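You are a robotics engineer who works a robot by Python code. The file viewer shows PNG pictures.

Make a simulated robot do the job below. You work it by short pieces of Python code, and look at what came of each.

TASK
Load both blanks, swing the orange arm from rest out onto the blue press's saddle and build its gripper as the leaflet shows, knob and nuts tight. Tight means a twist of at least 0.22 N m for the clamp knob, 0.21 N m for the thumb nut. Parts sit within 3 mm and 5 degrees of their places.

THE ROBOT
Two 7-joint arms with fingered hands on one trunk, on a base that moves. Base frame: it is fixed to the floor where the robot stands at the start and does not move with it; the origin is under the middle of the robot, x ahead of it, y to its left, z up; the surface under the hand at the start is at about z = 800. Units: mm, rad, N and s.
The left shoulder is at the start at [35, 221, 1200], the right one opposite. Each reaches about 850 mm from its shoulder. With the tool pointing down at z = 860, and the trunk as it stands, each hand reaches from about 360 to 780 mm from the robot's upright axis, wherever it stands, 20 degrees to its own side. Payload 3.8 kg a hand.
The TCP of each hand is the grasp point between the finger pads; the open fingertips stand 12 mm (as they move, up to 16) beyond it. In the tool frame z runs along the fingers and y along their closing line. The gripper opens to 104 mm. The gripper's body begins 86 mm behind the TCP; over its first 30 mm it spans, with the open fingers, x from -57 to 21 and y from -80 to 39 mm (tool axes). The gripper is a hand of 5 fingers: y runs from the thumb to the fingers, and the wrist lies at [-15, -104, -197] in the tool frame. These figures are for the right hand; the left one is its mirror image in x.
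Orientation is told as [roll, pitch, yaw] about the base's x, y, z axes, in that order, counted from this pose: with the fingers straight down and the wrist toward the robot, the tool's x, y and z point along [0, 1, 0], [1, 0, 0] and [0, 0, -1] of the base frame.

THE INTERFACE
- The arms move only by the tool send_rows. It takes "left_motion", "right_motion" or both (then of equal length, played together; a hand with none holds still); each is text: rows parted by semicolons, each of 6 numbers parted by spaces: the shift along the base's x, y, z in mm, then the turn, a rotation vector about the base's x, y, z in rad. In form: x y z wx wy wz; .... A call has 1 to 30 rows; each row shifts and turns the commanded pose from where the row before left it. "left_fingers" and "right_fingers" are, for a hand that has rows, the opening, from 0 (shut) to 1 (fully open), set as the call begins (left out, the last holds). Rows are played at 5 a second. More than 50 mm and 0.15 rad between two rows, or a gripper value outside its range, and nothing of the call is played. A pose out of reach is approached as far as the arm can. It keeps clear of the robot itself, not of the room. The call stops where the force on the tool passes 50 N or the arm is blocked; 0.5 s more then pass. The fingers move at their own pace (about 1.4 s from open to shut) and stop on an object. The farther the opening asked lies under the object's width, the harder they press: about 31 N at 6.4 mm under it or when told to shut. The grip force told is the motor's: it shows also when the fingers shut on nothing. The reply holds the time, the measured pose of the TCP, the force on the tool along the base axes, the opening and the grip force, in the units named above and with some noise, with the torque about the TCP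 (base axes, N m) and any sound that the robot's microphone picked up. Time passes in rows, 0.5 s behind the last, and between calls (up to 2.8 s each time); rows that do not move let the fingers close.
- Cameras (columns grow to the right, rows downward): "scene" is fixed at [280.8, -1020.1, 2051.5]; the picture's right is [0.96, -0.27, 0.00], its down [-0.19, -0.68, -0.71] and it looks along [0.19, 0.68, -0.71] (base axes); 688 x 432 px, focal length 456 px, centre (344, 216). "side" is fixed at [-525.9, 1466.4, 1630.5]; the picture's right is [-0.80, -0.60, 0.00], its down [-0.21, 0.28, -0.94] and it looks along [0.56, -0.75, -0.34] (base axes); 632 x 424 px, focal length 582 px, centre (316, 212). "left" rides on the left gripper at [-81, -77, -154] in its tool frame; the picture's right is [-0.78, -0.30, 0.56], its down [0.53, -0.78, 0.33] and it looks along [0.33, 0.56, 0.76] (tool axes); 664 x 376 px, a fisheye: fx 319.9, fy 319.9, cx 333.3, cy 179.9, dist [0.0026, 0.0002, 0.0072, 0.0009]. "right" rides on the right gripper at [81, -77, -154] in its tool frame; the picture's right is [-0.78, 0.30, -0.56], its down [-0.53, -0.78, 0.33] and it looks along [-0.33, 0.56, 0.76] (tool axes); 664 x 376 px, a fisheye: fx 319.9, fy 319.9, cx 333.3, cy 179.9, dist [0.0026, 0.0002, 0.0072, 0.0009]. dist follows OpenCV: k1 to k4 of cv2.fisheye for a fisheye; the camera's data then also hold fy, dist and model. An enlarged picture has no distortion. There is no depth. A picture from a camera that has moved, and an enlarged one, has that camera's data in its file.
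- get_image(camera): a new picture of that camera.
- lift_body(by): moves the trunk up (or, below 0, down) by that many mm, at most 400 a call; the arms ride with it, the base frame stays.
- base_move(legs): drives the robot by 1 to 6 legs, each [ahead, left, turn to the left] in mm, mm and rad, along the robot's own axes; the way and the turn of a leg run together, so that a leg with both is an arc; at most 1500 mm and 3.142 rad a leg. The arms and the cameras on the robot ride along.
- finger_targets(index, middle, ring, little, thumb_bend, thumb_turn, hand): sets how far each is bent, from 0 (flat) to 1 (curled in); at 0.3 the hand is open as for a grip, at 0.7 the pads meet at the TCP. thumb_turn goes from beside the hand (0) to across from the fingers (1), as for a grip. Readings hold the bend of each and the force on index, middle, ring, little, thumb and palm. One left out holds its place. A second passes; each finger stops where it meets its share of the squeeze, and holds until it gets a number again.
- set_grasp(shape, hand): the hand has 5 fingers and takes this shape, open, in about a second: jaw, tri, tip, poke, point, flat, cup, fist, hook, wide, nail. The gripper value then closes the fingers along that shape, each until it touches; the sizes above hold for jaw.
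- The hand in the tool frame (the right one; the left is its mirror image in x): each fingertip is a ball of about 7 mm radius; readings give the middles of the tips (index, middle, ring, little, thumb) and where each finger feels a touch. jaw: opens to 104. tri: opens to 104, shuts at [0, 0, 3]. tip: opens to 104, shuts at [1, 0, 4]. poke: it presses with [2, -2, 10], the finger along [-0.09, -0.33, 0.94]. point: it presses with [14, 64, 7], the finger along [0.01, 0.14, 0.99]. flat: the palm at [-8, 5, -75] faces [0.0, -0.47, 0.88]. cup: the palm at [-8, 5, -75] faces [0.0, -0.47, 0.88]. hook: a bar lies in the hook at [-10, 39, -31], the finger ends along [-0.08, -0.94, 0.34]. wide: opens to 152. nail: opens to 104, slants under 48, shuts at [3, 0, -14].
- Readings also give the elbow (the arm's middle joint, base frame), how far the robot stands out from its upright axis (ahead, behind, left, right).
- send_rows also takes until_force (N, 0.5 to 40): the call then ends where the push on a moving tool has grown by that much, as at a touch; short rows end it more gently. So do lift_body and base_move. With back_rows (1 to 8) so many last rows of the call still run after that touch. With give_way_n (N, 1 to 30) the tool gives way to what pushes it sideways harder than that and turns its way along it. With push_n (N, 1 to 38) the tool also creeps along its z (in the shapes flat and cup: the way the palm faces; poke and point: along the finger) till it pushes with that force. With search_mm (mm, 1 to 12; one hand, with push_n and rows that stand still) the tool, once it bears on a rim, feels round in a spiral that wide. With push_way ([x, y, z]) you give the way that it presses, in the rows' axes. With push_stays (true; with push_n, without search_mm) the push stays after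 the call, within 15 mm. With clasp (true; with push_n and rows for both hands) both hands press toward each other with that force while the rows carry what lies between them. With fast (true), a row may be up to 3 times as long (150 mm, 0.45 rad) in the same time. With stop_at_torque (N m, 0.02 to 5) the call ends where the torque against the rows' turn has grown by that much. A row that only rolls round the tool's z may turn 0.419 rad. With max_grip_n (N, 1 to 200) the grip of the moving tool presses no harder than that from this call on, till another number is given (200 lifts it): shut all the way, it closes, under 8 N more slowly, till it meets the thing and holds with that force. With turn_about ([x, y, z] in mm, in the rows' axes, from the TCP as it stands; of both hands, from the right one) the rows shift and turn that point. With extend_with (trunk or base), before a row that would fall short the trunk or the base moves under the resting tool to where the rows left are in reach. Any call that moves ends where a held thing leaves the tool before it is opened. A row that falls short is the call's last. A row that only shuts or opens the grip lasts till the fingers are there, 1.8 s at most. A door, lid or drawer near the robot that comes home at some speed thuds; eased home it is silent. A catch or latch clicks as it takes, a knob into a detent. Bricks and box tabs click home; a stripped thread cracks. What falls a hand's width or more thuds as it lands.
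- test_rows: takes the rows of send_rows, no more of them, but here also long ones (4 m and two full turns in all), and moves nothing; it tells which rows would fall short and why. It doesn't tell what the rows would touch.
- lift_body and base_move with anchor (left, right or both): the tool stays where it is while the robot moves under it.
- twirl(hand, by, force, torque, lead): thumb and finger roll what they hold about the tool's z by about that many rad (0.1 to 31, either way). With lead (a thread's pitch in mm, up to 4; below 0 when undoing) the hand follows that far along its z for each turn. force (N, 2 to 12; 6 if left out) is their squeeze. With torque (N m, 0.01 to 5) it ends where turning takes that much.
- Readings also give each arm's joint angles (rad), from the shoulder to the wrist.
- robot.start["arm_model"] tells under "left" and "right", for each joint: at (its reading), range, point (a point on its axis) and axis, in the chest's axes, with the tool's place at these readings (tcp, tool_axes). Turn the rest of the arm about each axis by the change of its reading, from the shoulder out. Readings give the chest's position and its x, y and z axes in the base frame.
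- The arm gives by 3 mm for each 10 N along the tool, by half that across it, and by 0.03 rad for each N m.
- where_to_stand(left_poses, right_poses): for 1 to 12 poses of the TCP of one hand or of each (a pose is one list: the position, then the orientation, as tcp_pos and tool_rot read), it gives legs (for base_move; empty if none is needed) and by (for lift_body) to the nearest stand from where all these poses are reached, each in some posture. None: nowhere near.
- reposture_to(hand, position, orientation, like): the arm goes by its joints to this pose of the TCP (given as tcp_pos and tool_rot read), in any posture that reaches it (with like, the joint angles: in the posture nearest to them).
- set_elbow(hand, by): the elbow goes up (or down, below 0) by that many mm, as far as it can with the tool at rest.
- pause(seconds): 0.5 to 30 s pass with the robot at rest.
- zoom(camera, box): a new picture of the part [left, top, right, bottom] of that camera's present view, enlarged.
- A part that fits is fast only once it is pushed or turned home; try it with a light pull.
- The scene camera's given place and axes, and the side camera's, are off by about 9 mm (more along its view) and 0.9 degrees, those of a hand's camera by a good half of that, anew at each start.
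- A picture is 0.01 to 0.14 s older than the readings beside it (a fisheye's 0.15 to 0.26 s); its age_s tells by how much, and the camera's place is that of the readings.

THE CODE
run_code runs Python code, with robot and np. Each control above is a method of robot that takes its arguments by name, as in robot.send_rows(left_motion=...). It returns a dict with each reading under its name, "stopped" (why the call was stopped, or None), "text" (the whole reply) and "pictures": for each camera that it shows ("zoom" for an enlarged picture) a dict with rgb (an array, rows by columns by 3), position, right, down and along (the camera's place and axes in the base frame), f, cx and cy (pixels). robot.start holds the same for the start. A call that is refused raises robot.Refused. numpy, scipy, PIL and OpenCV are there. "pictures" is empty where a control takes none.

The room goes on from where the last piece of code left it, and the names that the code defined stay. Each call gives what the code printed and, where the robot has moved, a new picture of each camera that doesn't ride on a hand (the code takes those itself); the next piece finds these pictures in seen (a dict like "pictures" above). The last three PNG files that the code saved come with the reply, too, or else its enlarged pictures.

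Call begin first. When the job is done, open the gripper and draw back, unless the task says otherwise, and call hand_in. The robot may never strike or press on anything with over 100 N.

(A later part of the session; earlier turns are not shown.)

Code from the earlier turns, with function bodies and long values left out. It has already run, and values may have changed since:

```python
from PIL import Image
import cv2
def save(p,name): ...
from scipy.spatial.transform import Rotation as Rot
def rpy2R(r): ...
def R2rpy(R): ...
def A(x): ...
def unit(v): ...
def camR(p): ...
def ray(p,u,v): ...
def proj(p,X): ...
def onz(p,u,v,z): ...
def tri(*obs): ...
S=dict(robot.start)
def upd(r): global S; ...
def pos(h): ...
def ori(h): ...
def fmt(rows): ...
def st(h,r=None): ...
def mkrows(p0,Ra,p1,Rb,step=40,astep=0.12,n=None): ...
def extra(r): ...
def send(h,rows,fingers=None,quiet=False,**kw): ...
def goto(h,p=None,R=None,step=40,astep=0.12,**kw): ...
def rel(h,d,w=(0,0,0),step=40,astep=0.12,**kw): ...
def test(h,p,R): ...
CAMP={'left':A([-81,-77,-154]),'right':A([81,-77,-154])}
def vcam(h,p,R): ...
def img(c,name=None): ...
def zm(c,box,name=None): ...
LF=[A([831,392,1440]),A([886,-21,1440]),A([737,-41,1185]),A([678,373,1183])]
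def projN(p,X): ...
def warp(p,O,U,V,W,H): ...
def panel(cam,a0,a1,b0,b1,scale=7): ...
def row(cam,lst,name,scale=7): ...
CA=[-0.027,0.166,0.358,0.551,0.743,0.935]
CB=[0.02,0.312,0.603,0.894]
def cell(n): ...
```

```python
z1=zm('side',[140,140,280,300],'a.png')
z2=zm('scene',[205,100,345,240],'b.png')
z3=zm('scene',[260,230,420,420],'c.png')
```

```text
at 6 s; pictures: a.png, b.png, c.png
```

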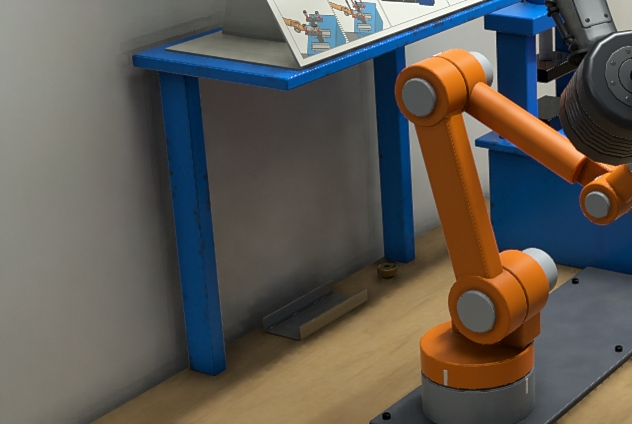

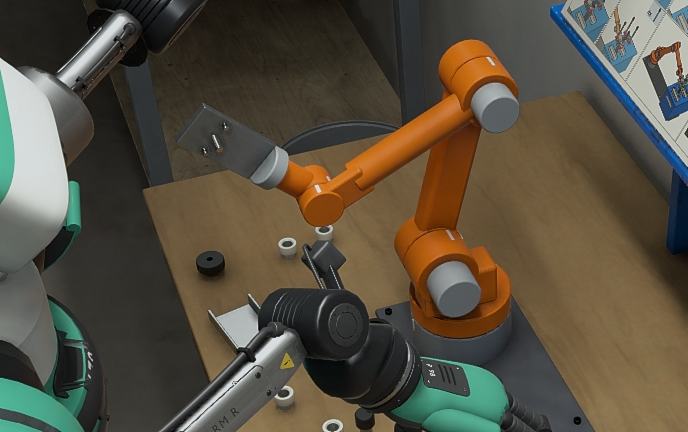

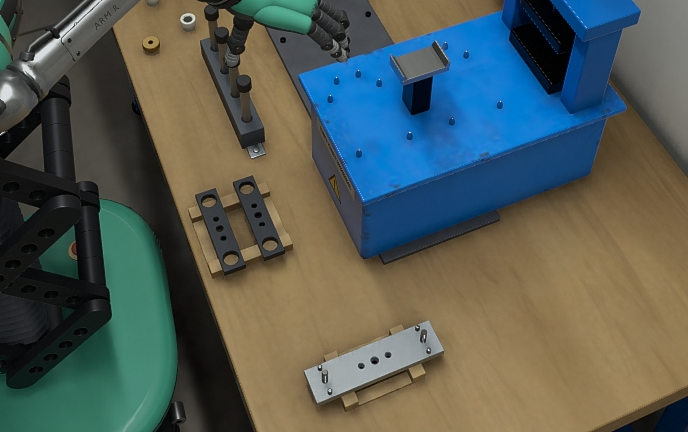

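```python
P=[];Q=[];C=[]
for i in range(10):
    r=upd(robot.pause(seconds=0.5)); P.append(np.r_[r['left_tcp_pos'],r['right_tcp_pos'],r['robot x, y, heading']]);Q.append(np.r_[r['left_tool_rot'],r['right_tool_rot']])
print(np.mean(P,0),np.std(P,0)); print(np.mean(Q,0),np.std(Q,0)*1000)
for i in range(4):
    rr=robot.get_image(camera='right'); p=rr['pictures']['right']; print(p['position'],p['along'],list(rr.keys()))
z=zm('right',[130,0,400,260],'a.png'); print({k:v for k,v in z.items() if k!='rgb'})
print(r['text'])
```

```text
[ 599.8    330.38  1420.     424.6   -260.84  1186.8      1.7     -3.6      0.001] [0.    0.04  0.    0.    0.049 0.    0.    0.    0.   ]
[ 0.    -0.646  0.149  0.     0.001  0.   ] [0.    0.4   0.447 0.    0.    0.   ]
[ 346.5 -178.1 1340. ] [ 0.555 -0.335 -0.762] ['stopped', 'text', 'taken', 'pictures']
[ 346.5 -178.1 1340. ] [ 0.555 -0.335 -0.762] ['stopped', 'text', 'taken', 'pictures']
[ 346.5 -178.1 1340. ] [ 0.555 -0.335 -0.762] ['stopped', 'text', 'taken', 'pictures']
[ 346.5 -178.1 1340. ] [ 0.555 -0.335 -0.762] ['stopped', 'text', 'taken', 'pictures']
{'position': array([ 346.5, -178.1, 1340. ]), 'right': array([ 0.296, -0.776,  0.557]), 'down': array([-0.777, -0.534, -0.332]), 'along': array([ 0.555, -0.335, -0.762]), 'f': 614.6, 'cx': 518.0, 'cy': 469.7, 'age_s': 0.2}
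time: 10.8
left_tcp_pos: [599.8, 330.4, 1420.0]
left_tool_rot: [0.0, -0.646, 0.149]
left_force: [0.0, 0.5, 0.2]
left_mean force: [-0.27, -0.03, -0.06]
left_moment: [0.0, 0.03, -0.01]
left_width: 103.8
left_grasp_force: 0.1
left_shape: jaw
left_bend: [0.3, 0.3, 0.3, 0.3, 0.3, 0.97]
left_finger forces: [0.0, 0.0, 0.0, 0.1, 0.0, 0.0]
left_fingertips: [[-5.7, 58.1, 3.1], [10.6, 59.4, 3.4], [27.5, 61.2, 0.3], [42.5, 57.0, -19.6], [0.3, -58.9, 2.4]]
left_joint angles: [1.859, 0.894, -0.843, 1.531, 0.846, -1.403, 0.531]
left_elbow: [227.8, 433.8, 1259.4]
right_tcp_pos: [424.6, -260.9, 1186.8]
right_tool_rot: [0.0, 0.001, 0.0]
right_force: [-0.4, 0.8, -0.2]
right_mean force: [0.35, 0.03, 0.02]
right_moment: [0.01, -0.03, -0.03]
right_width: 103.7
right_grasp_force: 0.0
right_shape: jaw
right_bend: [0.3, 0.3, 0.3, 0.3, 0.3, 0.97]
right_finger forces: [0.0, 0.0, 0.0, 0.0, 0.0, 0.1]
right_fingertips: [[6.3, 57.5, 2.8], [-11.6, 59.0, 4.1], [-27.7, 58.6, 0.3], [-43.1, 56.0, -18.8], [-0.1, -59.0, 2.1]]
right_joint angles: [0.103, 2.047, 0.442, 2.173, 1.763, -1.162, 0.81]
right_elbow: [57.6, -473.9, 1343.7]
trunk travel left (down, up): [-275.0, 181.0]
robot x, y, heading: [1.7, -3.6, 0.001]
stands out: [659.0, 316.0, 512.0, 554.0]
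chest position: [-4.9, 0.1, 1202.6]
chest axes: [[0.9961, 0.0, -0.0885], [0.0, 1.0, 0.0], [0.0885, 0.0, 0.9961]]
at 11 s; pictures: scene, side, a.png
```

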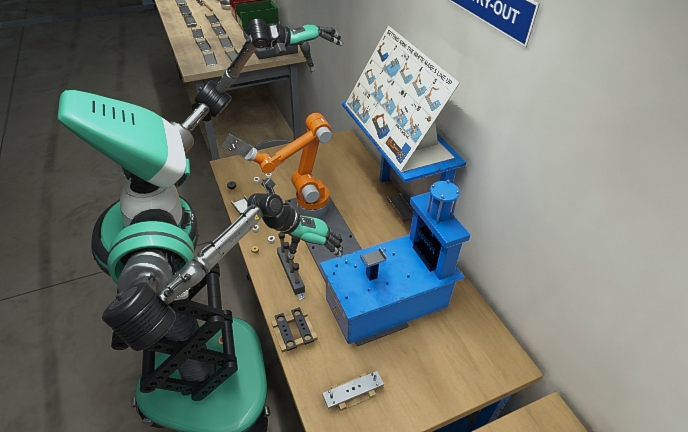

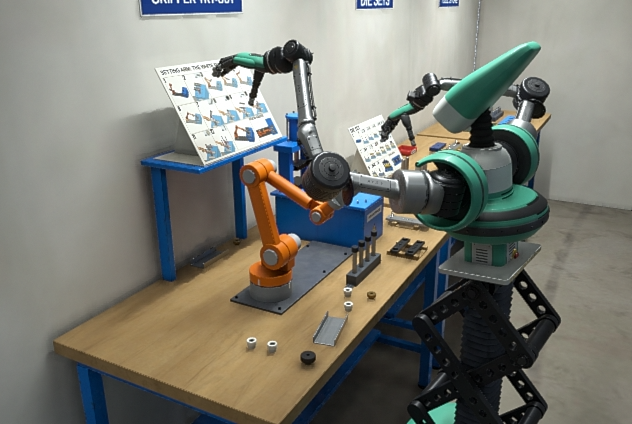

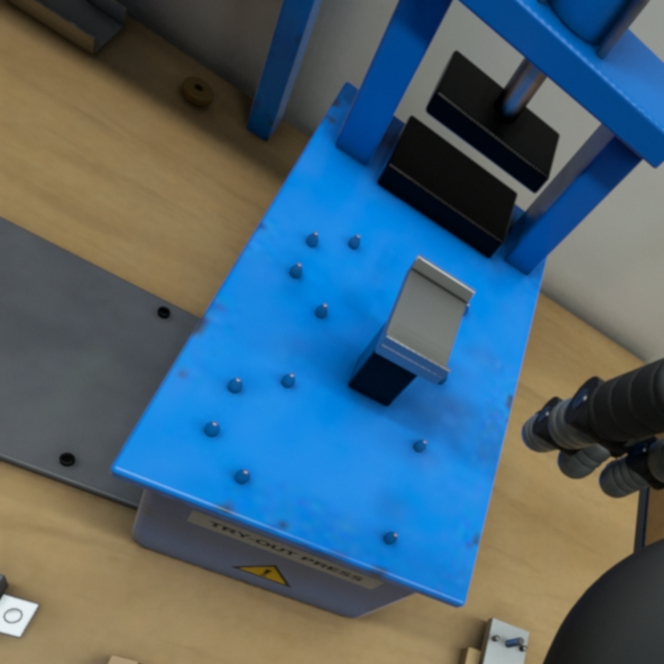

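```python
def look_R(h,campos,target,roll_ref,pix=(430,150)):
    # tool pose so that the camera at campos sees target at pixel pix; the orientation nearest to roll_ref
    c=vcam(h,[0,0,0],roll_ref); _,d=ray(c,*pix)
    t=unit(A(target)-A(campos)); ax=np.cross(d,t); ang=np.arctan2(np.linalg.norm(ax),d@t)
    R=Rot.from_rotvec(unit(ax)*ang).as_matrix()@roll_ref if ang>1e-6 else roll_ref
    return A(campos)-R@CAMP[h],R
def zoom_on(c,pts,name=None,margin=4):
    p=img(c); uv=A([proj(p,x) for x in pts])
    H,W=p['rgb'].shape[:2]
    lo=np.maximum(uv.min(0)-margin,0); hi=np.minimum(uv.max(0)+margin,[W-1,H-1])
    return zm(c,[lo[0],lo[1],hi[0],hi[1]],name)
LC=np.mean(LF,0)
views={'left':[],'right':[]}
plan=[([450,250,1500],[0,-0.65,0.15],(430,150)),([480,330,1520],[0,-0.6,-0.3],(430,150)),([480,150,1560],[0.3,-0.5,0.3],(400,130)),
      ([520,60,1500],[-0.4,-0.6,0.5],(430,150)),([470,200,1430],[0.4,-0.8,0],(480,200)),([540,200,1600],[-0.3,-0.3,0],(430,150)),([450,200,1500],[0,-0.6,0],(330,90)),([450,250,1480],[-0.6,-0.7,0],(450,170))]
for cp,rpy,pix in plan:
    P,R=look_R('left',cp,LC,rpy2R(rpy),pix)
    t=test('left',P,R).split('\n')[0]
    n=unit(np.cross(LF[1]-LF[0],LF[3]-LF[0]))
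    print(P,R2rpy(R),'dist to leaflet',abs((P-LC)@n).round(),t)
```

```text
[ 602.82   289.859 1393.871] [-0.182 -0.519 -0.079] dist to leaflet 182.0 every row is in reach
[ 637.019  333.027 1412.567] [-0.099 -0.48  -0.41 ] dist to leaflet 158.0 every row is in reach
[ 591.105  228.346 1426.87 ] [-0.028 -0.243  0.015] dist to leaflet 216.0 every row is in reach
[ 610.261  176.713 1379.846] [-0.227 -0.435  0.608] dist to leaflet 182.0 every row is in reach
[ 645.657  267.322 1401.392] [ 0.179 -0.876 -0.24 ] dist to leaflet 152.0 every row is in reach
[ 637.49   261.498 1448.607] [-0.163 -0.153  0.066] dist to leaflet 184.0 left hand would fall short: row 10 (row 10: the arm is stretched; short by 7.0 mm and 0.035 rad; the last pose is in reach with the trunk moved by 150.0 mm; with extend_with the robot looks for a place from which the rows are in reach)
[ 565.813  239.151 1354.19 ] [-0.142 -0.196 -0.172] dist to leaflet 199.0 every row is in reach
[ 607.2    291.32  1381.072] [-0.383 -0.603  0.148] dist to leaflet 172.0 every row is in reach
at 11 s; pictures: scene, side
```

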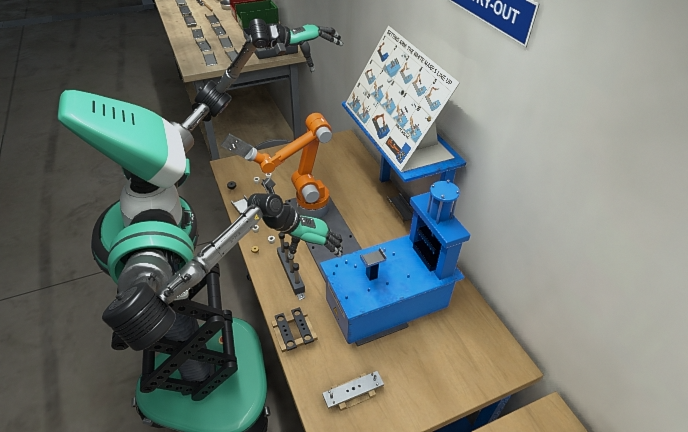

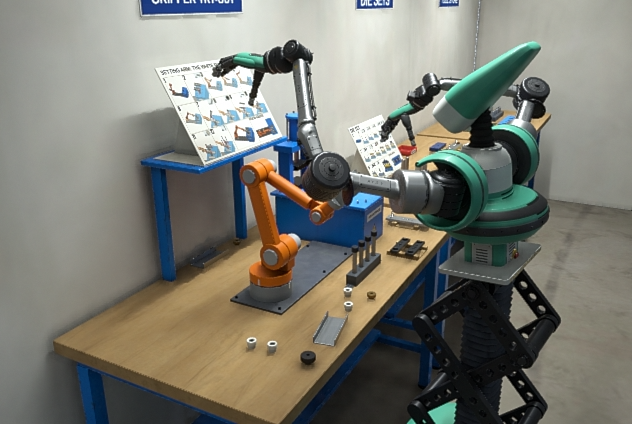

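```python
r=upd(robot.lift_body(by=120)); st('left'); st('right')
plan=[([450,250,1500],[0,-0.65,0.15],(430,150),0),([480,380,1520],[0,-0.6,-0.3],(430,150),0.0),([480,150,1560],[0,-0.5,0.0],(400,130),0.6),
      ([520,40,1520],[-0.4,-0.6,0.5],(430,150),0),([470,200,1450],[0.0,-0.8,0],(450,180),0.5),([540,200,1620],[-0.3,-0.3,0],(430,150),0),([450,200,1540],[0,-0.6,0],(380,120),-0.5),([450,300,1500],[0,-0.7,0],(450,170),-0.6)]
for cp,rpy,pix,tw in plan:
    P,R=look_R('left',cp,LC,rpy2R(rpy),pix)
    R=Rot.from_rotvec(unit(LC-A(cp))*tw).as_matrix()@R; P=A(cp)-R@CAMP['left']
    t=test('left',P,R).split('\n')[0]
    if not t.startswith('every'): print('skip',t); continue
    goto('left',P,R,quiet=True); upd(robot.pause(seconds=0.5)); print(pos('left'),S['left_tool_rot'],S['left_elbow'],S['stopped'])
    views['left'].append(zoom_on('left',LF))
Image.fromarray(np.vstack([np.hstack([cv2.resize(v['rgb'],(400,400)) for v in views['left'][i:i+3]]) for i in (0,3)])).save('a.png')
```

```text
left t=12.8 pos [ 598.2  330.9 1538.8] rpy [ 0.007 -0.647  0.14 ] F [0.3 0.1 0.3] M [-0.03  0.06  0.01] w 103.8 g 0.1 stop: None
right t=12.8 pos [ 425.2 -260.8 1305.5] rpy [0.    0.002 0.   ] F [ 0.5 -0.8  1.3] M [-0.03  0.03  0.03] w 103.7 g 0.0 stop: None
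[ 605.   290.4 1396.4] [-0.186, -0.519, -0.077] [229.4, 407.9, 1254.3] None
[ 637.6  359.  1414.7] [-0.16, -0.508, -0.474] [253.4, 390.0, 1326.2] None
[ 617.   235.5 1460.2] [0.43, -0.096, -0.461] [280.1, 321.6, 1386.4] None
[ 599.7  162.6 1398.1] [-0.199, -0.406, 0.644] [294.9, 302.1, 1306.4] None
[ 649.8  251.6 1417.3] [0.52, -0.608, -0.618] [229.5, 413.9, 1286.1] None
[ 632.7  260.5 1464.7] [-0.158, -0.12, 0.06] [273.1, 324.5, 1408.7] None
[ 558.3  226.1 1381.5] [-0.526, -0.202, 0.281] [223.4, 420.9, 1273.2] None
[ 591.   307.7 1372.4] [-0.723, -0.389, 0.361] [174.9, 448.4, 1234.8] None
at 32 s; pictures: scene, side, a.png
```

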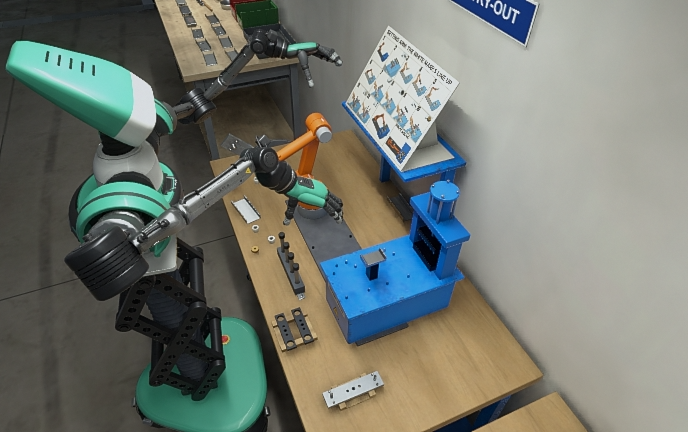

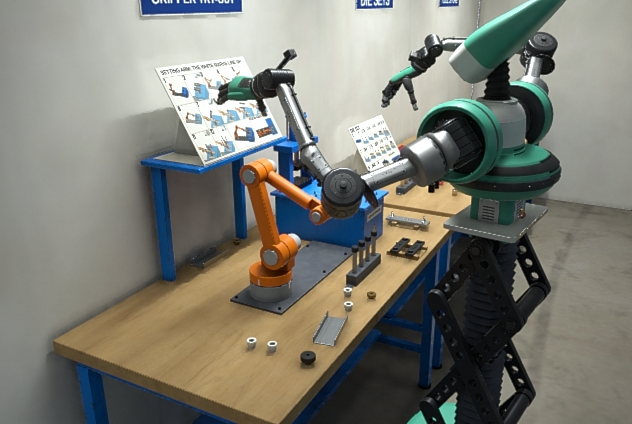

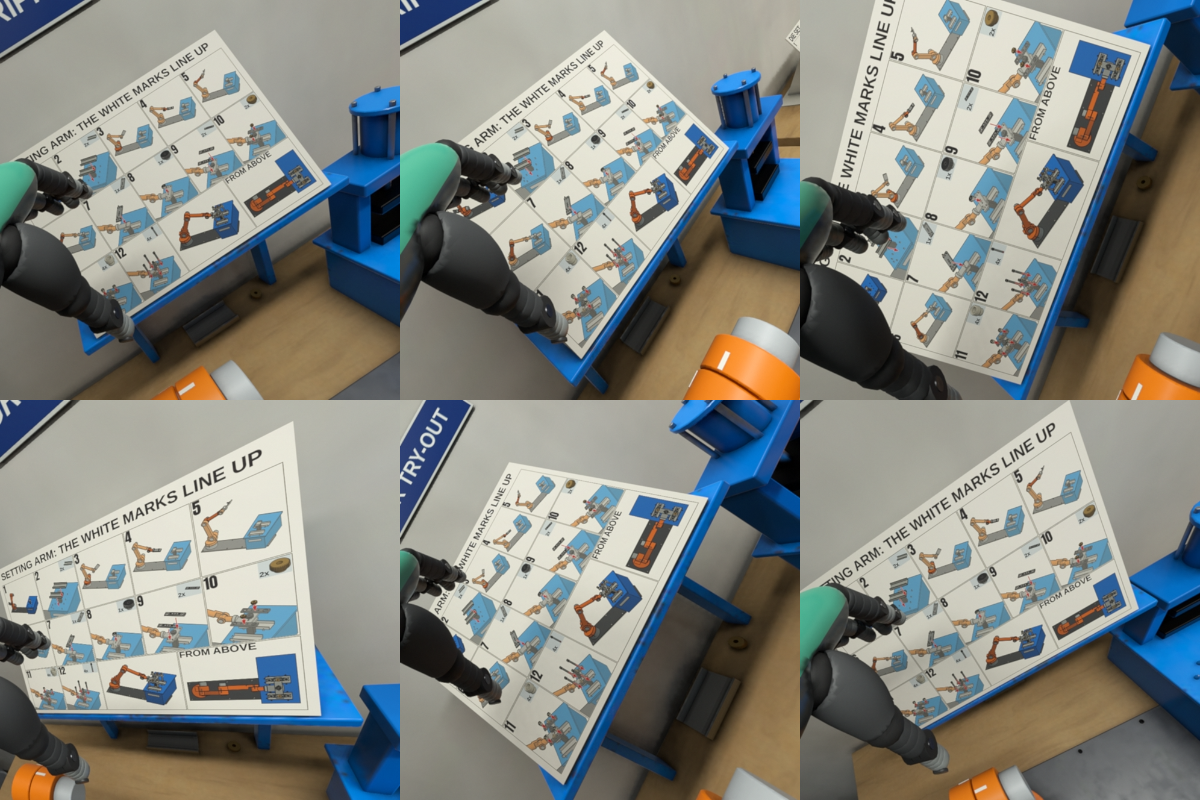

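```python
goto('left',[520,520,1420],rpy2R([0,-0.3,0.4]))
goto('right',[480,-200,1420],rpy2R([0,-0.4,0.2]))
plan=[([450,50,1520],[0,-0.65,0.15],(234,150),0),([480,-80,1520],[0,-0.6,0.5],(234,150),0.0),([480,100,1580],[0,-0.5,0.2],(264,130),-0.6),
      ([500,200,1540],[0.4,-0.6,-0.2],(234,150),0),([470,50,1470],[0.0,-0.8,0.3],(214,180),-0.5),([540,80,1620],[0.3,-0.3,0.2],(234,150),0),([450,50,1560],[0,-0.6,0.2],(284,120),0.5),([450,-30,1520],[0,-0.7,0.3],(214,170),0.6)]
n=unit(np.cross(LF[1]-LF[0],LF[3]-LF[0]))
for cp,rpy,pix,tw in plan:
    P,R=look_R('right',cp,LC,rpy2R(rpy),pix)
    R=Rot.from_rotvec(unit(LC-A(cp))*tw).as_matrix()@R; P=A(cp)-R@CAMP['right']
    t=test('right',P,R).split('\n')[0]
    if not t.startswith('every') or abs((P-LC)@n)<140: print('skip',P,t); continue
    goto('right',P,R,quiet=True); upd(robot.pause(seconds=0.5)); print(pos('right'),S['right_tool_rot'],S['right_elbow'],S['stopped'])
    views['right'].append(zoom_on('right',LF))
vs=views['right']+[views['right'][0]]*6
Image.fromarray(np.vstack([np.hstack([cv2.resize(v['rgb'],(400,400)) for v in vs[i:i+3]]) for i in (0,3)])).save('a.png')
```

```text
>> left joints allow a turn about the tool's z of: [1.396, -1.047]
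left t=33.9 pos [ 519.5  521.1 1422.8] rpy [-0.001 -0.296  0.403] F [0.6 0.4 0.8] M [-0.05 -0.01  0.01] w 103.8 g 0.0 stop: None
  >> right joints allow a turn about the tool's z of: [1.745, -2.443]
right t=35.3 pos [ 479.4 -201.4 1420.9] rpy [-0.003 -0.401  0.205] F [-0.8  0.4  0.5] M [-0.04  0.    0.  ] w 103.7 g 0.0 stop: None
skip [ 607.584   29.419 1415.36 ] right hand would fall short: row 9, 10 (row 9: joint 2 at its end (1 is at the shoulder); short by 23.0 mm and 0.017 rad; another posture of the arm reaches the last pose; with extend_with the robot looks for a place from which the rows are in reach)
[ 642.1  -41.9 1419.8] [0.107, -0.552, 0.624] [235.0, -357.3, 1454.3] None
skip [ 634.035   61.845 1475.008] right hand would fall short: row 1, 2, 3, 4, 5, 6, 7, 8, 9, 10 (row 1: joint 1, 2 at its end (1 is at the shoulder); short by 8.0 mm and 0.035 rad; the last pose is in reach with the trunk moved by 50.0 mm; with extend_with the robot looks for a place from which the rows are in reach)
skip [ 610.681  118.529 1408.402] right hand would fall short: row 2, 3, 4, 5, 6, 7, 8, 9, 10 (row 2: joint 1, 2 at its end (1 is at the shoulder); short by 17.0 mm and 0.087 rad; another posture of the arm reaches the last pose; with extend_with the robot looks for a place from which the rows are in reach)
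skip [ 656.62    54.224 1433.106] right hand would fall short: row 2, 3, 4, 5, 6, 7, 8, 9, 10 (row 2: joint 1, 2 at its end (1 is at the shoulder); short by 10.0 mm and 0.052 rad; another posture of the arm reaches the last pose; with extend_with the robot looks for a place from which the rows are in reach)
skip [ 647.867   46.615 1466.846] right hand would fall short: row 1, 2, 3, 4, 5, 6, 7, 8, 9, 10 (row 1: joint 1, 2 at its end (1 is at the shoulder); short by 7.0 mm and 0.035 rad; the last pose is in reach with the trunk moved by 50.0 mm; with extend_with the robot looks for a place from which the rows are in reach)
skip [ 558.144   58.409 1403.667] right hand would fall short: row 4, 5, 6, 7, 8, 9, 10 (row 4: joint 2 at its end (1 is at the shoulder); short by 4.0 mm and 0.017 rad; another posture of the arm reaches the last pose; with extend_with the robot looks for a place from which the rows are in reach)
[ 589.9  -15.3 1395. ] [0.686, -0.41, -0.144] [198.4, -373.2, 1495.2] None
at 40 s; pictures: scene, side, a.png
```

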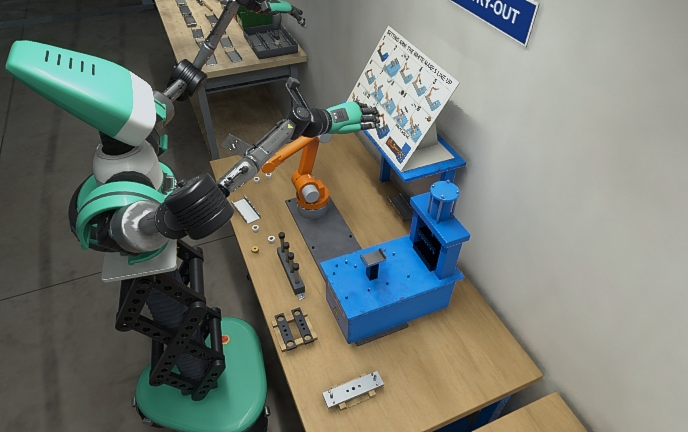

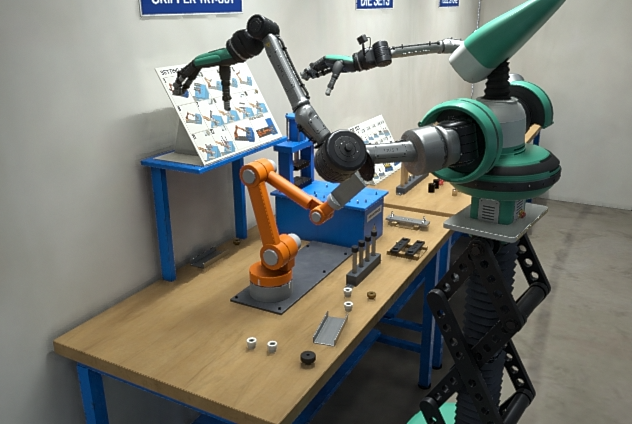

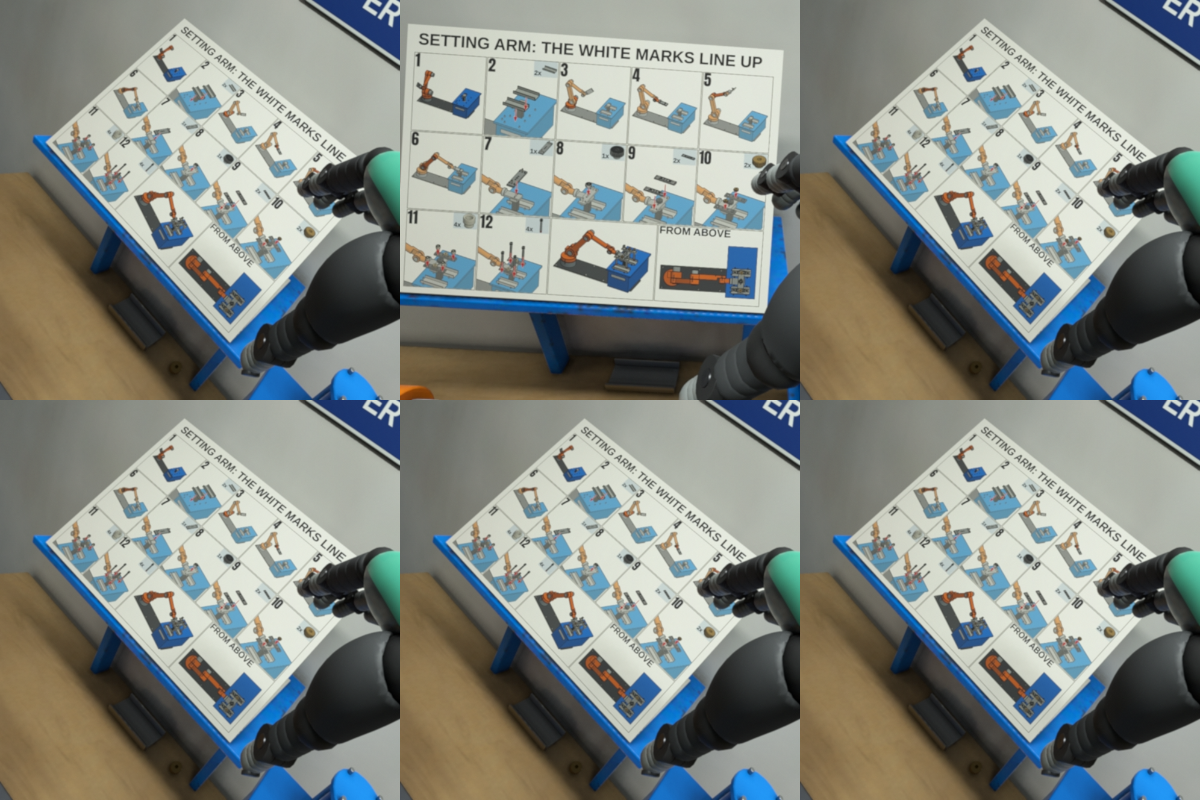

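```python
r=upd(robot.set_elbow(hand='right',by=-170)); print(extra(r),S['right_elbow'],S['right_joint angles'])
for k,(cp,rpy,pix,tw) in enumerate(plan):
    if k in(1,7): continue
    cp=A(cp)+[0,-40,0]
    P,R=look_R('right',cp,LC,rpy2R(rpy),pix)
    R=Rot.from_rotvec(unit(LC-A(cp))*tw).as_matrix()@R; P=A(cp)-R@CAMP['right']
    t=test('right',P,R).split('\n')[0]
    if not t.startswith('every') or abs((P-LC)@n)<140: print('skip',P,t); continue
    goto('right',P,R,quiet=True); upd(robot.pause(seconds=0.5)); print(pos('right'),S['right_tool_rot'],S['right_elbow'],S['stopped'])
    views['right'].append(zoom_on('right',LF))
print(len(views['right']))
```

```text
right hand out of reach, approached as far as the arm can: row 1 [231.9, -394.0, 1423.3] [-1.154, 2.417, 1.524, 1.742, 1.03, -0.787, 1.597]
skip [ 608.832    6.368 1415.285] right hand would fall short: row 9, 10 (row 9: joint 1, 2 at its end (1 is at the shoulder); short by 3.0 mm and 0.052 rad; another posture of the arm reaches the last pose; with extend_with the robot looks for a place from which the rows are in reach)
skip [ 636.678   39.607 1473.972] right hand would fall short: row 3, 4, 5, 6, 7, 8, 9, 10 (row 3: joint 2 at its end (1 is at the shoulder); short by 4.0 mm and 0.052 rad; the last pose is in reach with the trunk moved by 50.0 mm; with extend_with the robot looks for a place from which the rows are in reach)
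skip [ 617.576   97.014 1404.3  ] right hand would fall short: row 3, 4, 5, 6, 7, 8, 9, 10 (row 3: joint 1, 2 at its end (1 is at the shoulder); short by 8.0 mm and 0.035 rad; another posture of the arm reaches the last pose; with extend_with the robot looks for a place from which the rows are in reach)
skip [ 655.514   32.231 1433.997] right hand would fall short: row 6, 7, 8, 9, 10 (row 6: joint 1, 2 at its end (1 is at the shoulder); short by 7.0 mm and 0.052 rad; another posture of the arm reaches the last pose; with extend_with the robot looks for a place from which the rows are in reach)
skip [ 649.678   24.212 1465.315] right hand would fall short: row 4, 5, 6, 7, 8, 9, 10 (row 4: joint 2 at its end (1 is at the shoulder); short by 10.0 mm and 0.052 rad; another posture of the arm reaches the last pose; with extend_with the robot looks for a place from which the rows are in reach)
skip [ 557.76    32.892 1404.856] right hand would fall short: row 10 (row 10: joint 2 at its end (1 is at the shoulder); short by 5.0 mm and 0.017 rad; another posture of the arm reaches the last pose; with extend_with the robot looks for a place from which the rows are in reach)
2
at 41 s; pictures: scene, side
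```

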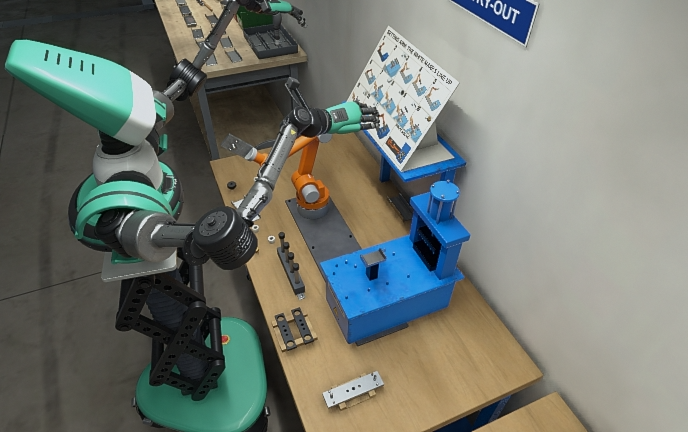

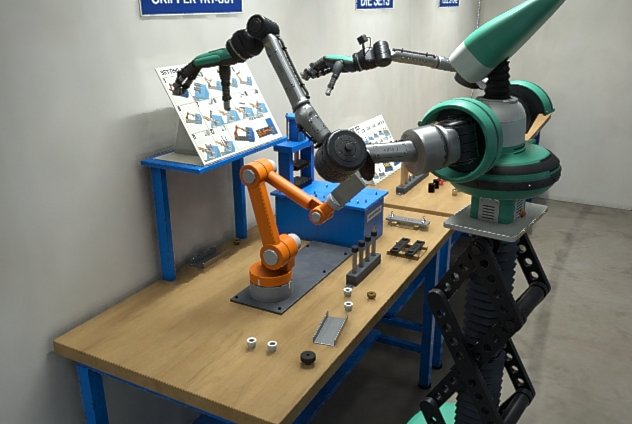

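```python
from scipy.optimize import least_squares
AM=robot.start['arm_model']
def chest(): return A(S['chest position']),A(S['chest axes']).T
def fk(h,q,ch=None):
    m=AM[h]; cp,cR=ch or chest()
    R=np.eye(3); t=np.zeros(3); pts=[]
    for i in range(7):
        ax=unit(m['axis'][i]); pt=A(m['point'][i])
        pts.append(cp+cR@(R@pt+t))
        Ri=Rot.from_rotvec(ax*(q[i]-m['at'][i])).as_matrix(); ti=pt-Ri@pt
        t=R@ti+t; R=R@Ri
    return cp+cR@(R@A(m['tcp'])+t), cR@R@A(m['tool_axes']).T, A(pts)
for h in('left','right'):
    p,R,pts=fk(h,S[h+'_joint angles']); print(p-pos(h),Rot.from_matrix(R@ori(h).T).as_rotvec(),pts[3],S[h+'_elbow']); print(pts)
def ik(h,P,R,q0,ch=None,w=0.5):
    rg=A(AM[h]['range']); q0=np.clip(A(q0),rg[:,0]+.03,rg[:,1]-.03)
    def f(q):
        p,Rq,_=fk(h,q,ch); return np.r_[p-A(P),300*Rot.from_matrix(Rq@R.T).as_rotvec(),w*(q-q0)]
    s=least_squares(f,q0,bounds=(rg[:,0]+.02,rg[:,1]-.02)); return s.x,float(np.linalg.norm(s.fun[:6]))
for q0 in ([1.4,0.6,0.6,1.6,-0.9,-1.5,-0.5],[1.4,0.6,-0.6,1.6,0.9,-1.5,0.5]):
    q,e=ik('right',[500,-200,1420],rpy2R([0,-0.4,0.2]),q0); print(q,e,fk('right',q)[2][3])
```

```text
[-0.73   0.793  0.277] [ 0.002 -0.001 -0.001] [ 160.076  475.368 1324.124] [160.8, 472.8, 1323.1]
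[[  11.798  153.    1327.383]
 [  11.798  222.    1327.383]
 [  51.446  299.745 1319.206]
 [ 160.076  475.368 1324.124]
 [ 234.298  492.432 1402.167]
 [ 367.675  471.989 1579.791]
 [ 408.636  489.524 1547.517]]
[-0.255 -0.039  0.038] [0.    0.    0.001] [ 231.135 -391.589 1420.343] [231.9, -394.0, 1423.3]
[[  11.798 -151.1   1327.383]
 [  11.798 -220.2   1327.383]
 [  72.071 -278.273 1353.298]
 [ 231.135 -391.589 1420.343]
 [ 306.854 -317.955 1447.405]
 [ 418.369 -128.43  1484.312]
 [ 465.835 -107.101 1466.251]]
[ 1.161  0.271 -0.073  1.948  0.495 -1.987  0.161] 0.0051869351198830784 [ 281.2   -296.352 1239.364]
[ 1.338  0.801 -0.494  1.948  0.994 -1.647  0.536] 0.0006715164545058154 [ 224.992 -420.199 1301.402]
at 41 s; pictures: none, as the robot has not moved
```

```python
goto('right',[470,-280,1450],rpy2R([0.3,-0.4,0.0]))
Pt=[470,-280,1450]; Rt=rpy2R([0,-0.4,0.2])
q1,e=ik('right',Pt,Rt,[1.4,0.6,-0.6,1.6,0.9,-1.5,0.5]); q0=A(S['right_joint angles']); print(q0,q1,e)
for s in np.linspace(0,1,9):
    p,R,pts=fk('right',q0+(q1-q0)*s); print(p.round(),pts[3].round(),pts[5].round())
```

```text
>> right joints allow a turn about the tool's z of: [2.269, -2.269]
right t=43.1 pos [ 470.2 -282.3 1453.4] rpy [ 0.305 -0.401  0.002] F [-0.1  0.6  0.6] M [ 0.02 -0.01 -0.01] w 103.7 g 0.1 stop: None
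[-0.569  1.794  1.278  1.899  1.658 -1.101  0.675] [ 1.322  0.948 -0.315  1.91   1.161 -1.693  0.39 ] 0.0010080344183707945
[ 472. -281. 1454.] [  72. -499. 1397.] [ 304. -356. 1582.]
[ 458. -346. 1453.] [  48. -508. 1377.] [ 281. -397. 1581.]
[ 445. -393. 1443.] [  36. -512. 1349.] [ 265. -431. 1571.]
[ 437. -419. 1427.] [  39. -513. 1319.] [ 258. -453. 1557.]
[ 439. -423. 1412.] [  55. -510. 1293.] [ 262. -461. 1544.]
[ 448. -407. 1404.] [  83. -502. 1275.] [ 274. -452. 1538.]
[ 459. -374. 1408.] [ 119. -489. 1270.] [ 290. -426. 1544.]
[ 468. -330. 1424.] [ 158. -473. 1280.] [ 302. -385. 1563.]
[ 470. -280. 1450.] [ 194. -453. 1306.] [ 303. -329. 1591.]
at 43 s; pictures: scene, side
```

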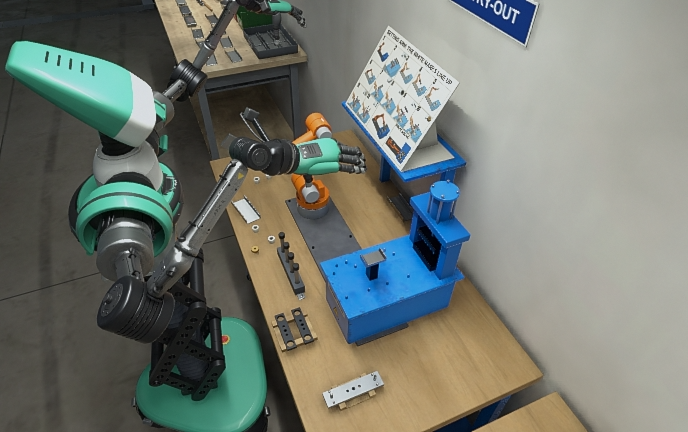

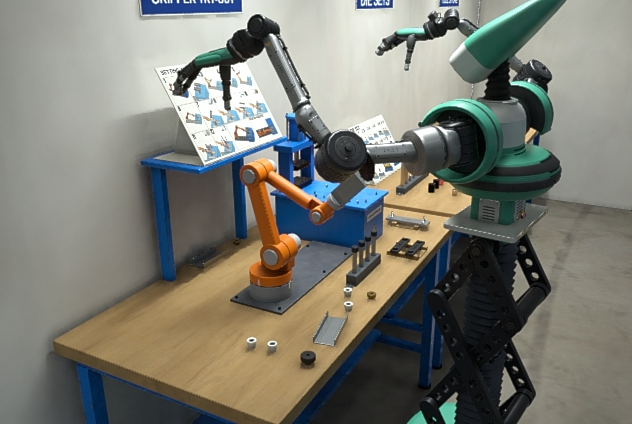

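```python
r=upd(robot.reposture_to(hand='right',position=Pt,orientation=[0,-0.4,0.2],like=[float(x) for x in q1])); print(extra(r),S['right_joint angles'])
for k,(cp,rpy,pix,tw) in enumerate(plan):
    if k in(1,7): continue
    cp=A(cp)+[0,-40,0]
    P,R=look_R('right',cp,LC,rpy2R(rpy),pix)
    R=Rot.from_rotvec(unit(LC-A(cp))*tw).as_matrix()@R; P=A(cp)-R@CAMP['right']
    t=test('right',P,R).split('\n')[0]
    if not t.startswith('every') or abs((P-LC)@n)<140: print('skip',P,t); continue
    goto('right',P,R,quiet=True); upd(robot.pause(seconds=0.5)); print(pos('right'),S['right_tool_rot'],S['right_elbow'],S['stopped'])
    views['right'].append(zoom_on('right',LF))
print(len(views['right']))
```

```text
[0.204, 2.236, 0.276, 1.909, 2.047, -0.737, 0.36]
skip [ 608.832    6.368 1415.285] right hand would fall short: row 10 (row 10: joint 2 at its end (1 is at the shoulder); short by 15.0 mm and 0.017 rad; another posture of the arm reaches the last pose; with extend_with the robot looks for a place from which the rows are in reach)
skip [ 636.678   39.607 1473.972] right hand would fall short: row 7, 8, 9, 10 (row 7: joint 2 at its end (1 is at the shoulder); short by 32.0 mm and 0.052 rad; the last pose is in reach with the trunk moved by 50.0 mm; with extend_with the robot looks for a place from which the rows are in reach)
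skip [ 617.576   97.014 1404.3  ] right hand would fall short: row 7, 8, 9, 10 (row 7: joint 2 at its end (1 is at the shoulder); short by 33.0 mm and 0.017 rad; another posture of the arm reaches the last pose; with extend_with the robot looks for a place from which the rows are in reach)
skip [ 655.514   32.231 1433.997] right hand would fall short: row 9, 10 (row 9: joint 2 at its end (1 is at the shoulder); short by 17.0 mm and 0.035 rad; another posture of the arm reaches the last pose; with extend_with the robot looks for a place from which the rows are in reach)
skip [ 649.678   24.212 1465.315] right hand would fall short: row 7, 8, 9, 10 (row 7: joint 2 at its end (1 is at the shoulder); short by 21.0 mm and 0.017 rad; another posture of the arm reaches the last pose; with extend_with the robot looks for a place from which the rows are in reach)
skip [ 557.76    32.892 1404.856] right hand would fall short: row 10 (row 10: joint 2 at its end (1 is at the shoulder); short by 8.0 mm and 0.017 rad; another posture of the arm reaches the last pose; with extend_with the robot looks for a place from which the rows are in reach)
2
at 45 s; pictures: scene, side
```

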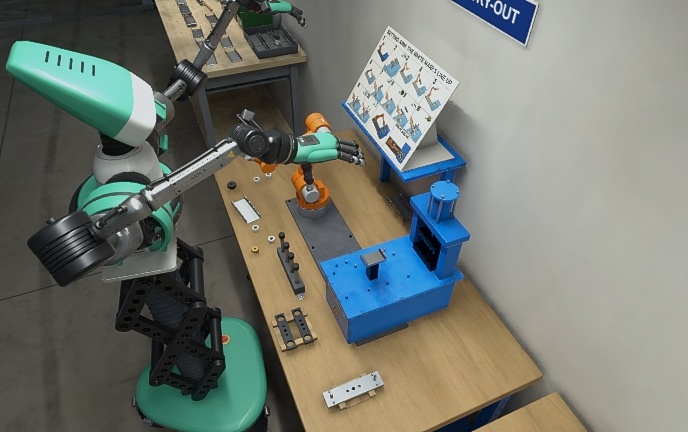

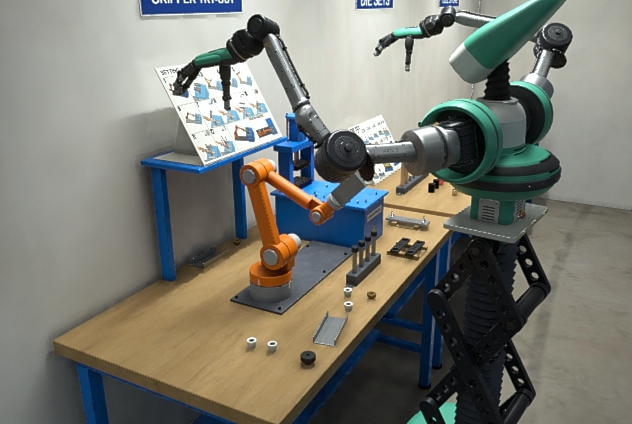

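```python
print(S['right_elbow'])
r=upd(robot.set_elbow(hand='right',by=-250)); print(extra(r),S['right_elbow'],S['right_joint angles'],pos('right'))
```

```text
[3.3, -446.2, 1510.6]
right hand out of reach, approached as far as the arm can: row 1 [103.7, -493.3, 1384.0] [-1.016, 1.857, 1.798, 1.904, 1.504, -1.281, 0.489] [ 470.6 -279.1 1449.5]
at 48 s; pictures: scene, side
```

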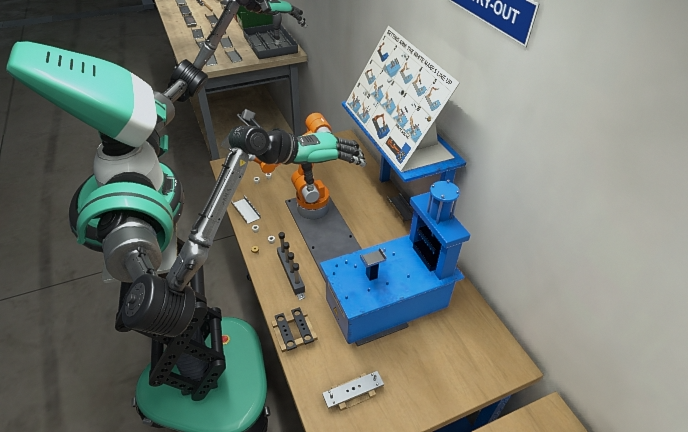

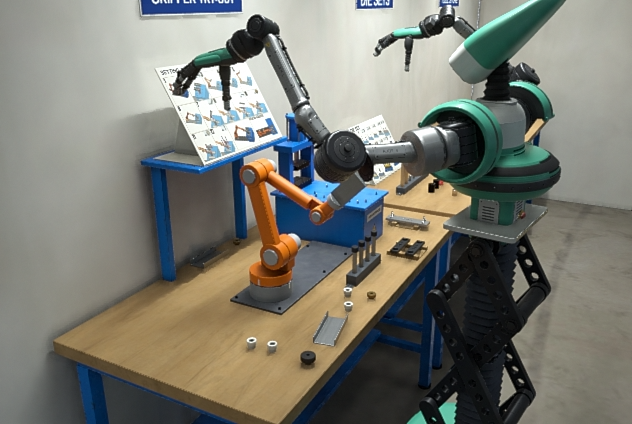

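```python
def jpath(h,q1,show=True):
    q0=A(S[h+'_joint angles']); ps=[]
    for s in np.linspace(0,1,11):
        p,R,pts=fk(h,q0+(q1-q0)*s); ps.append(p)
        if show: print(p.round(),pts[3].round(),pts[5].round())
    ps=A(ps); d=unit(ps[-1]-ps[0]+1e-6); rel_=ps-ps[0]
    return np.linalg.norm(rel_-np.outer(np.clip(rel_@d,0,np.linalg.norm(ps[-1]-ps[0])),d),axis=1).max(), min(ps[0,2],ps[-1,2])-ps[:,2].min()
Pt=[480,-420,1330]; rp=[0,-0.2,-0.2]
q1,e=ik('right',Pt,rpy2R(rp),[1.0,0.8,-0.3,1.6,0.9,-1.5,0.5]); print(q1,e); print(jpath('right',q1))
r=upd(robot.reposture_to(hand='right',position=Pt,orientation=rp,like=[float(x) for x in q1])); print(extra(r),S['right_joint angles'])
```

```text
[ 0.862  1.114 -0.09   1.874  0.971 -1.684  0.432] 0.0010791275534127397
[ 469. -280. 1449.] [ 103. -493. 1385.] [ 302. -329. 1590.]
[ 463. -336. 1449.] [  79. -500. 1384.] [ 291. -356. 1591.]
[ 451. -389. 1443.] [  58. -506. 1375.] [ 280. -386. 1587.]
[ 438. -435. 1431.] [  42. -511. 1360.] [ 270. -415. 1577.]
[ 427. -470. 1413.] [  33. -513. 1340.] [ 264. -441. 1563.]
[ 421. -493. 1391.] [  32. -514. 1319.] [ 263. -460. 1546.]
[ 422. -502. 1368.] [  38. -512. 1297.] [ 269. -471. 1528.]
[ 430. -498. 1347.] [  53. -508. 1278.] [ 281. -472. 1512.]
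[ 444. -481. 1333.] [  74. -502. 1264.] [ 299. -461. 1502.]
[ 462. -455. 1327.] [ 101. -493. 1257.] [ 319. -439. 1498.]
[ 480. -420. 1330.] [ 130. -482. 1259.] [ 338. -407. 1503.]
(np.float64(111.83423578370117), np.float64(3.4501636975437577))
 [-0.616, 1.717, 1.187, 1.829, 1.367, -1.346, 0.583]
at 52 s; pictures: scene, side
```

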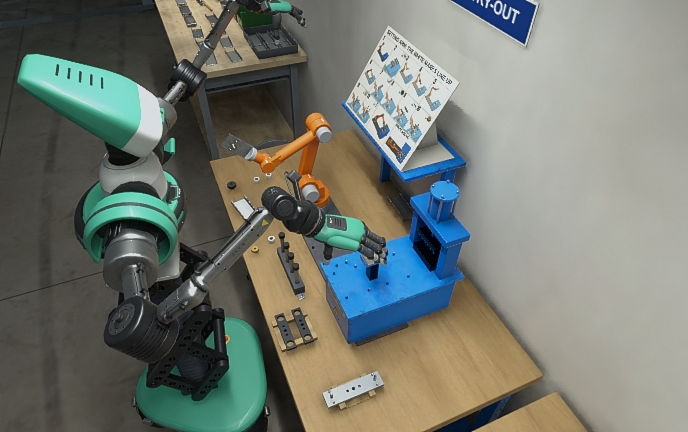

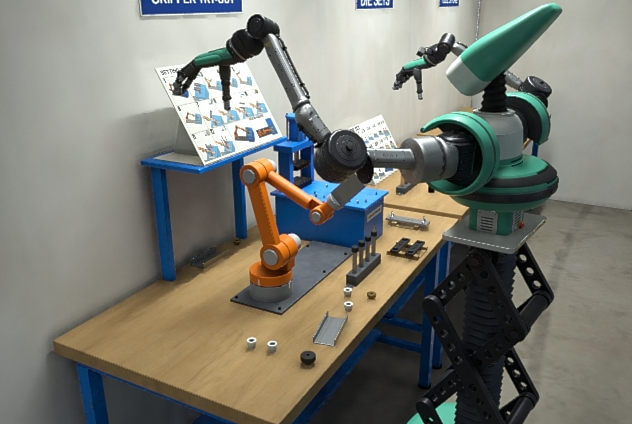

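```python
print(S['chest position'],S['trunk travel left (down, up)'],pos('right'),pos('left'))
q1=A([0.2,1.15,0.35,1.95,1.0,-1.6,0.6]); p,R,pts=fk('right',q1); print(p,R2rpy(R)); print(jpath('right',q1))
```

```text
[-24.7, 0.2, 1294.2] [-395.0, 61.0] [ 479.1 -420.7 1330.4] [ 520.   519.2 1423.4]
[ 442.637 -460.495 1184.698] [ 0.108 -0.017 -0.415]
[ 478. -421. 1331.] [  65. -506. 1343.] [ 336. -407. 1503.]
[ 467. -446. 1320.] [  54. -509. 1331.] [ 327. -425. 1494.]
[ 456. -467. 1307.] [  45. -512. 1317.] [ 320. -440. 1483.]
[ 447. -483. 1292.] [  38. -513. 1302.] [ 314. -453. 1470.]
[ 439. -494. 1276.] [  33. -514. 1286.] [ 310. -463. 1456.]
[ 433. -500. 1259.] [  31. -513. 1270.] [ 308. -470. 1442.]
[ 430. -502. 1241.] [  32. -511. 1253.] [ 309. -473. 1427.]
[ 430. -498. 1225.] [  35. -508. 1236.] [ 311. -473. 1413.]
[ 432. -490. 1209.] [  42. -504. 1219.] [ 315. -469. 1399.]
[ 436. -477. 1196.] [  50. -498. 1204.] [ 322. -461. 1387.]
[ 443. -460. 1185.] [  62. -492. 1190.] [ 329. -450. 1377.]
(np.float64(62.23129365586299), np.float64(0.0))
at 52 s; pictures: none, as the robot has not moved
```

```python
r=upd(robot.reposture_to(hand='right',position=[float(x) for x in p],orientation=[float(x) for x in R2rpy(R)],like=[float(x) for x in q1])); print(extra(r),S['right_joint angles'],S['right_elbow'],S['chest position'])
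```

```text
[-1.18, 1.475, 1.489, 1.955, 1.281, -1.278, 0.757] [21.8, -515.1, 1286.1] [-22.0, 0.4, 1289.2]
at 55 s; pictures: scene, side
```

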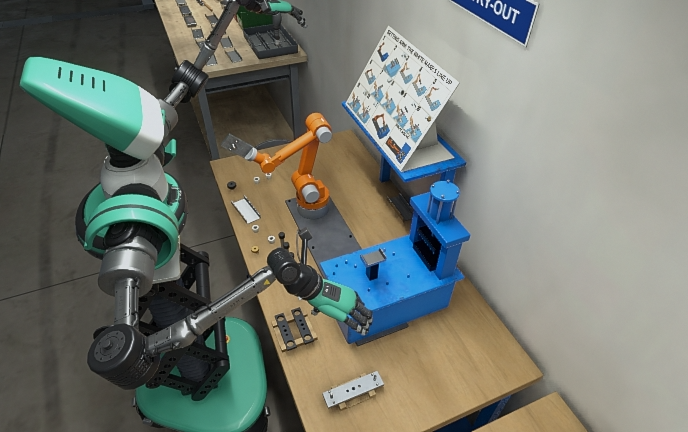

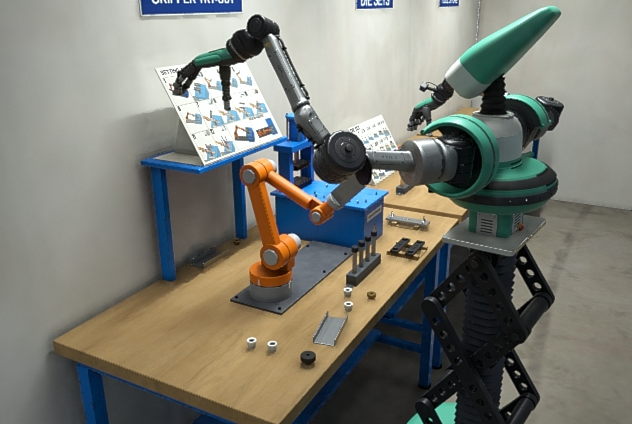

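```python
r=upd(robot.set_elbow(hand='right',by=-120)); print(extra(r),S['right_elbow'],S['right_joint angles'],pos('right'))
```

```text
[21.8, -515.1, 1286.1] [-1.18, 1.475, 1.489, 1.955, 1.283, -1.278, 0.757] [ 443.2 -461.  1185.2]
at 57 s; pictures: scene, side
```

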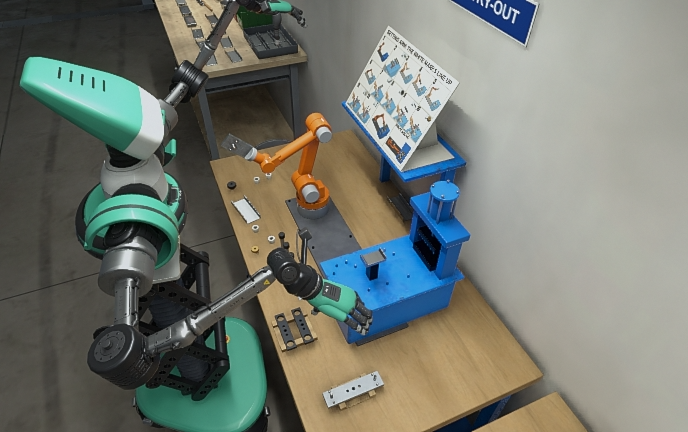

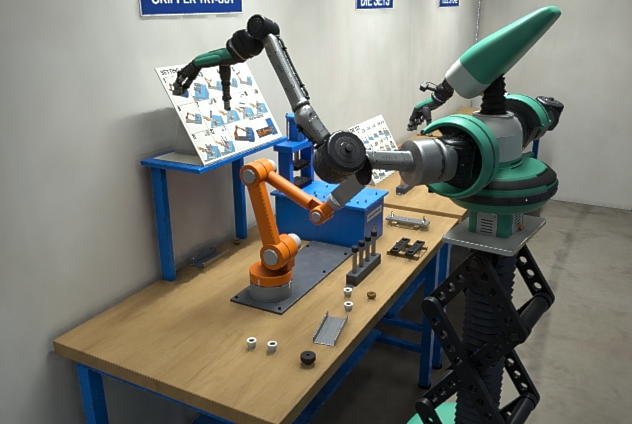

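```python
for tgt in ([470,-480,1140],[500,-500,1090],[540,-520,1060]):
    goto('right',tgt,rpy2R([0,0,-0.3])); print(S['right_elbow'],S['right_joint angles'],S['chest position'])
r=upd(robot.set_elbow(hand='right',by=-80)); print(extra(r),S['right_elbow'],S['right_joint angles'],pos('right'))
```

```text
>> right joints allow a turn about the tool's z of: [2.793, -2.094]
right t=57.6 pos [ 469.5 -479.5 1139.4] rpy [ 0.002  0.003 -0.291] F [ 0.5 -0.8 -0.4] M [-0.02 -0.03  0.01] w 103.7 g 0.0 stop: None
[42.3, -513.8, 1299.3] [-1.18, 1.555, 1.326, 1.827, 1.257, -1.141, 0.59] [-22.6, -0.1, 1294.3]
  >> right joints allow a turn about the tool's z of: [2.094, -1.396]
right t=58.6 pos [ 500.1 -498.5 1091.3] rpy [ 0.005 -0.004 -0.3  ] F [-0.1  0.6 -0.9] M [0.   0.   0.01] w 103.7 g 0.0 stop: None
[69.7, -507.6, 1310.8] [-1.18, 1.656, 1.131, 1.665, 1.251, -0.932, 0.6] [-24.6, 0.8, 1303.9]
  >> right joints allow a turn about the tool's z of: [1.396, -0.873]
right t=59.6 pos [ 540.2 -521.7 1058.3] rpy [-0.003  0.004 -0.299] F [ 0.4 -0.4  0.7] M [-0.02 -0.01 -0.01] w 103.7 g 0.0 stop: None
[116.8, -492.3, 1338.5] [-1.18, 1.859, 0.915, 1.4, 1.396, -0.717, 0.546] [-26.5, -1.4, 1316.3]
right hand out of reach, approached as far as the arm can: row 1 [116.8, -492.3, 1338.5] [-1.18, 1.859, 0.915, 1.401, 1.395, -0.717, 0.548] [ 542.4 -520.8 1057.6]
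at 60 s; pictures: scene, side
```

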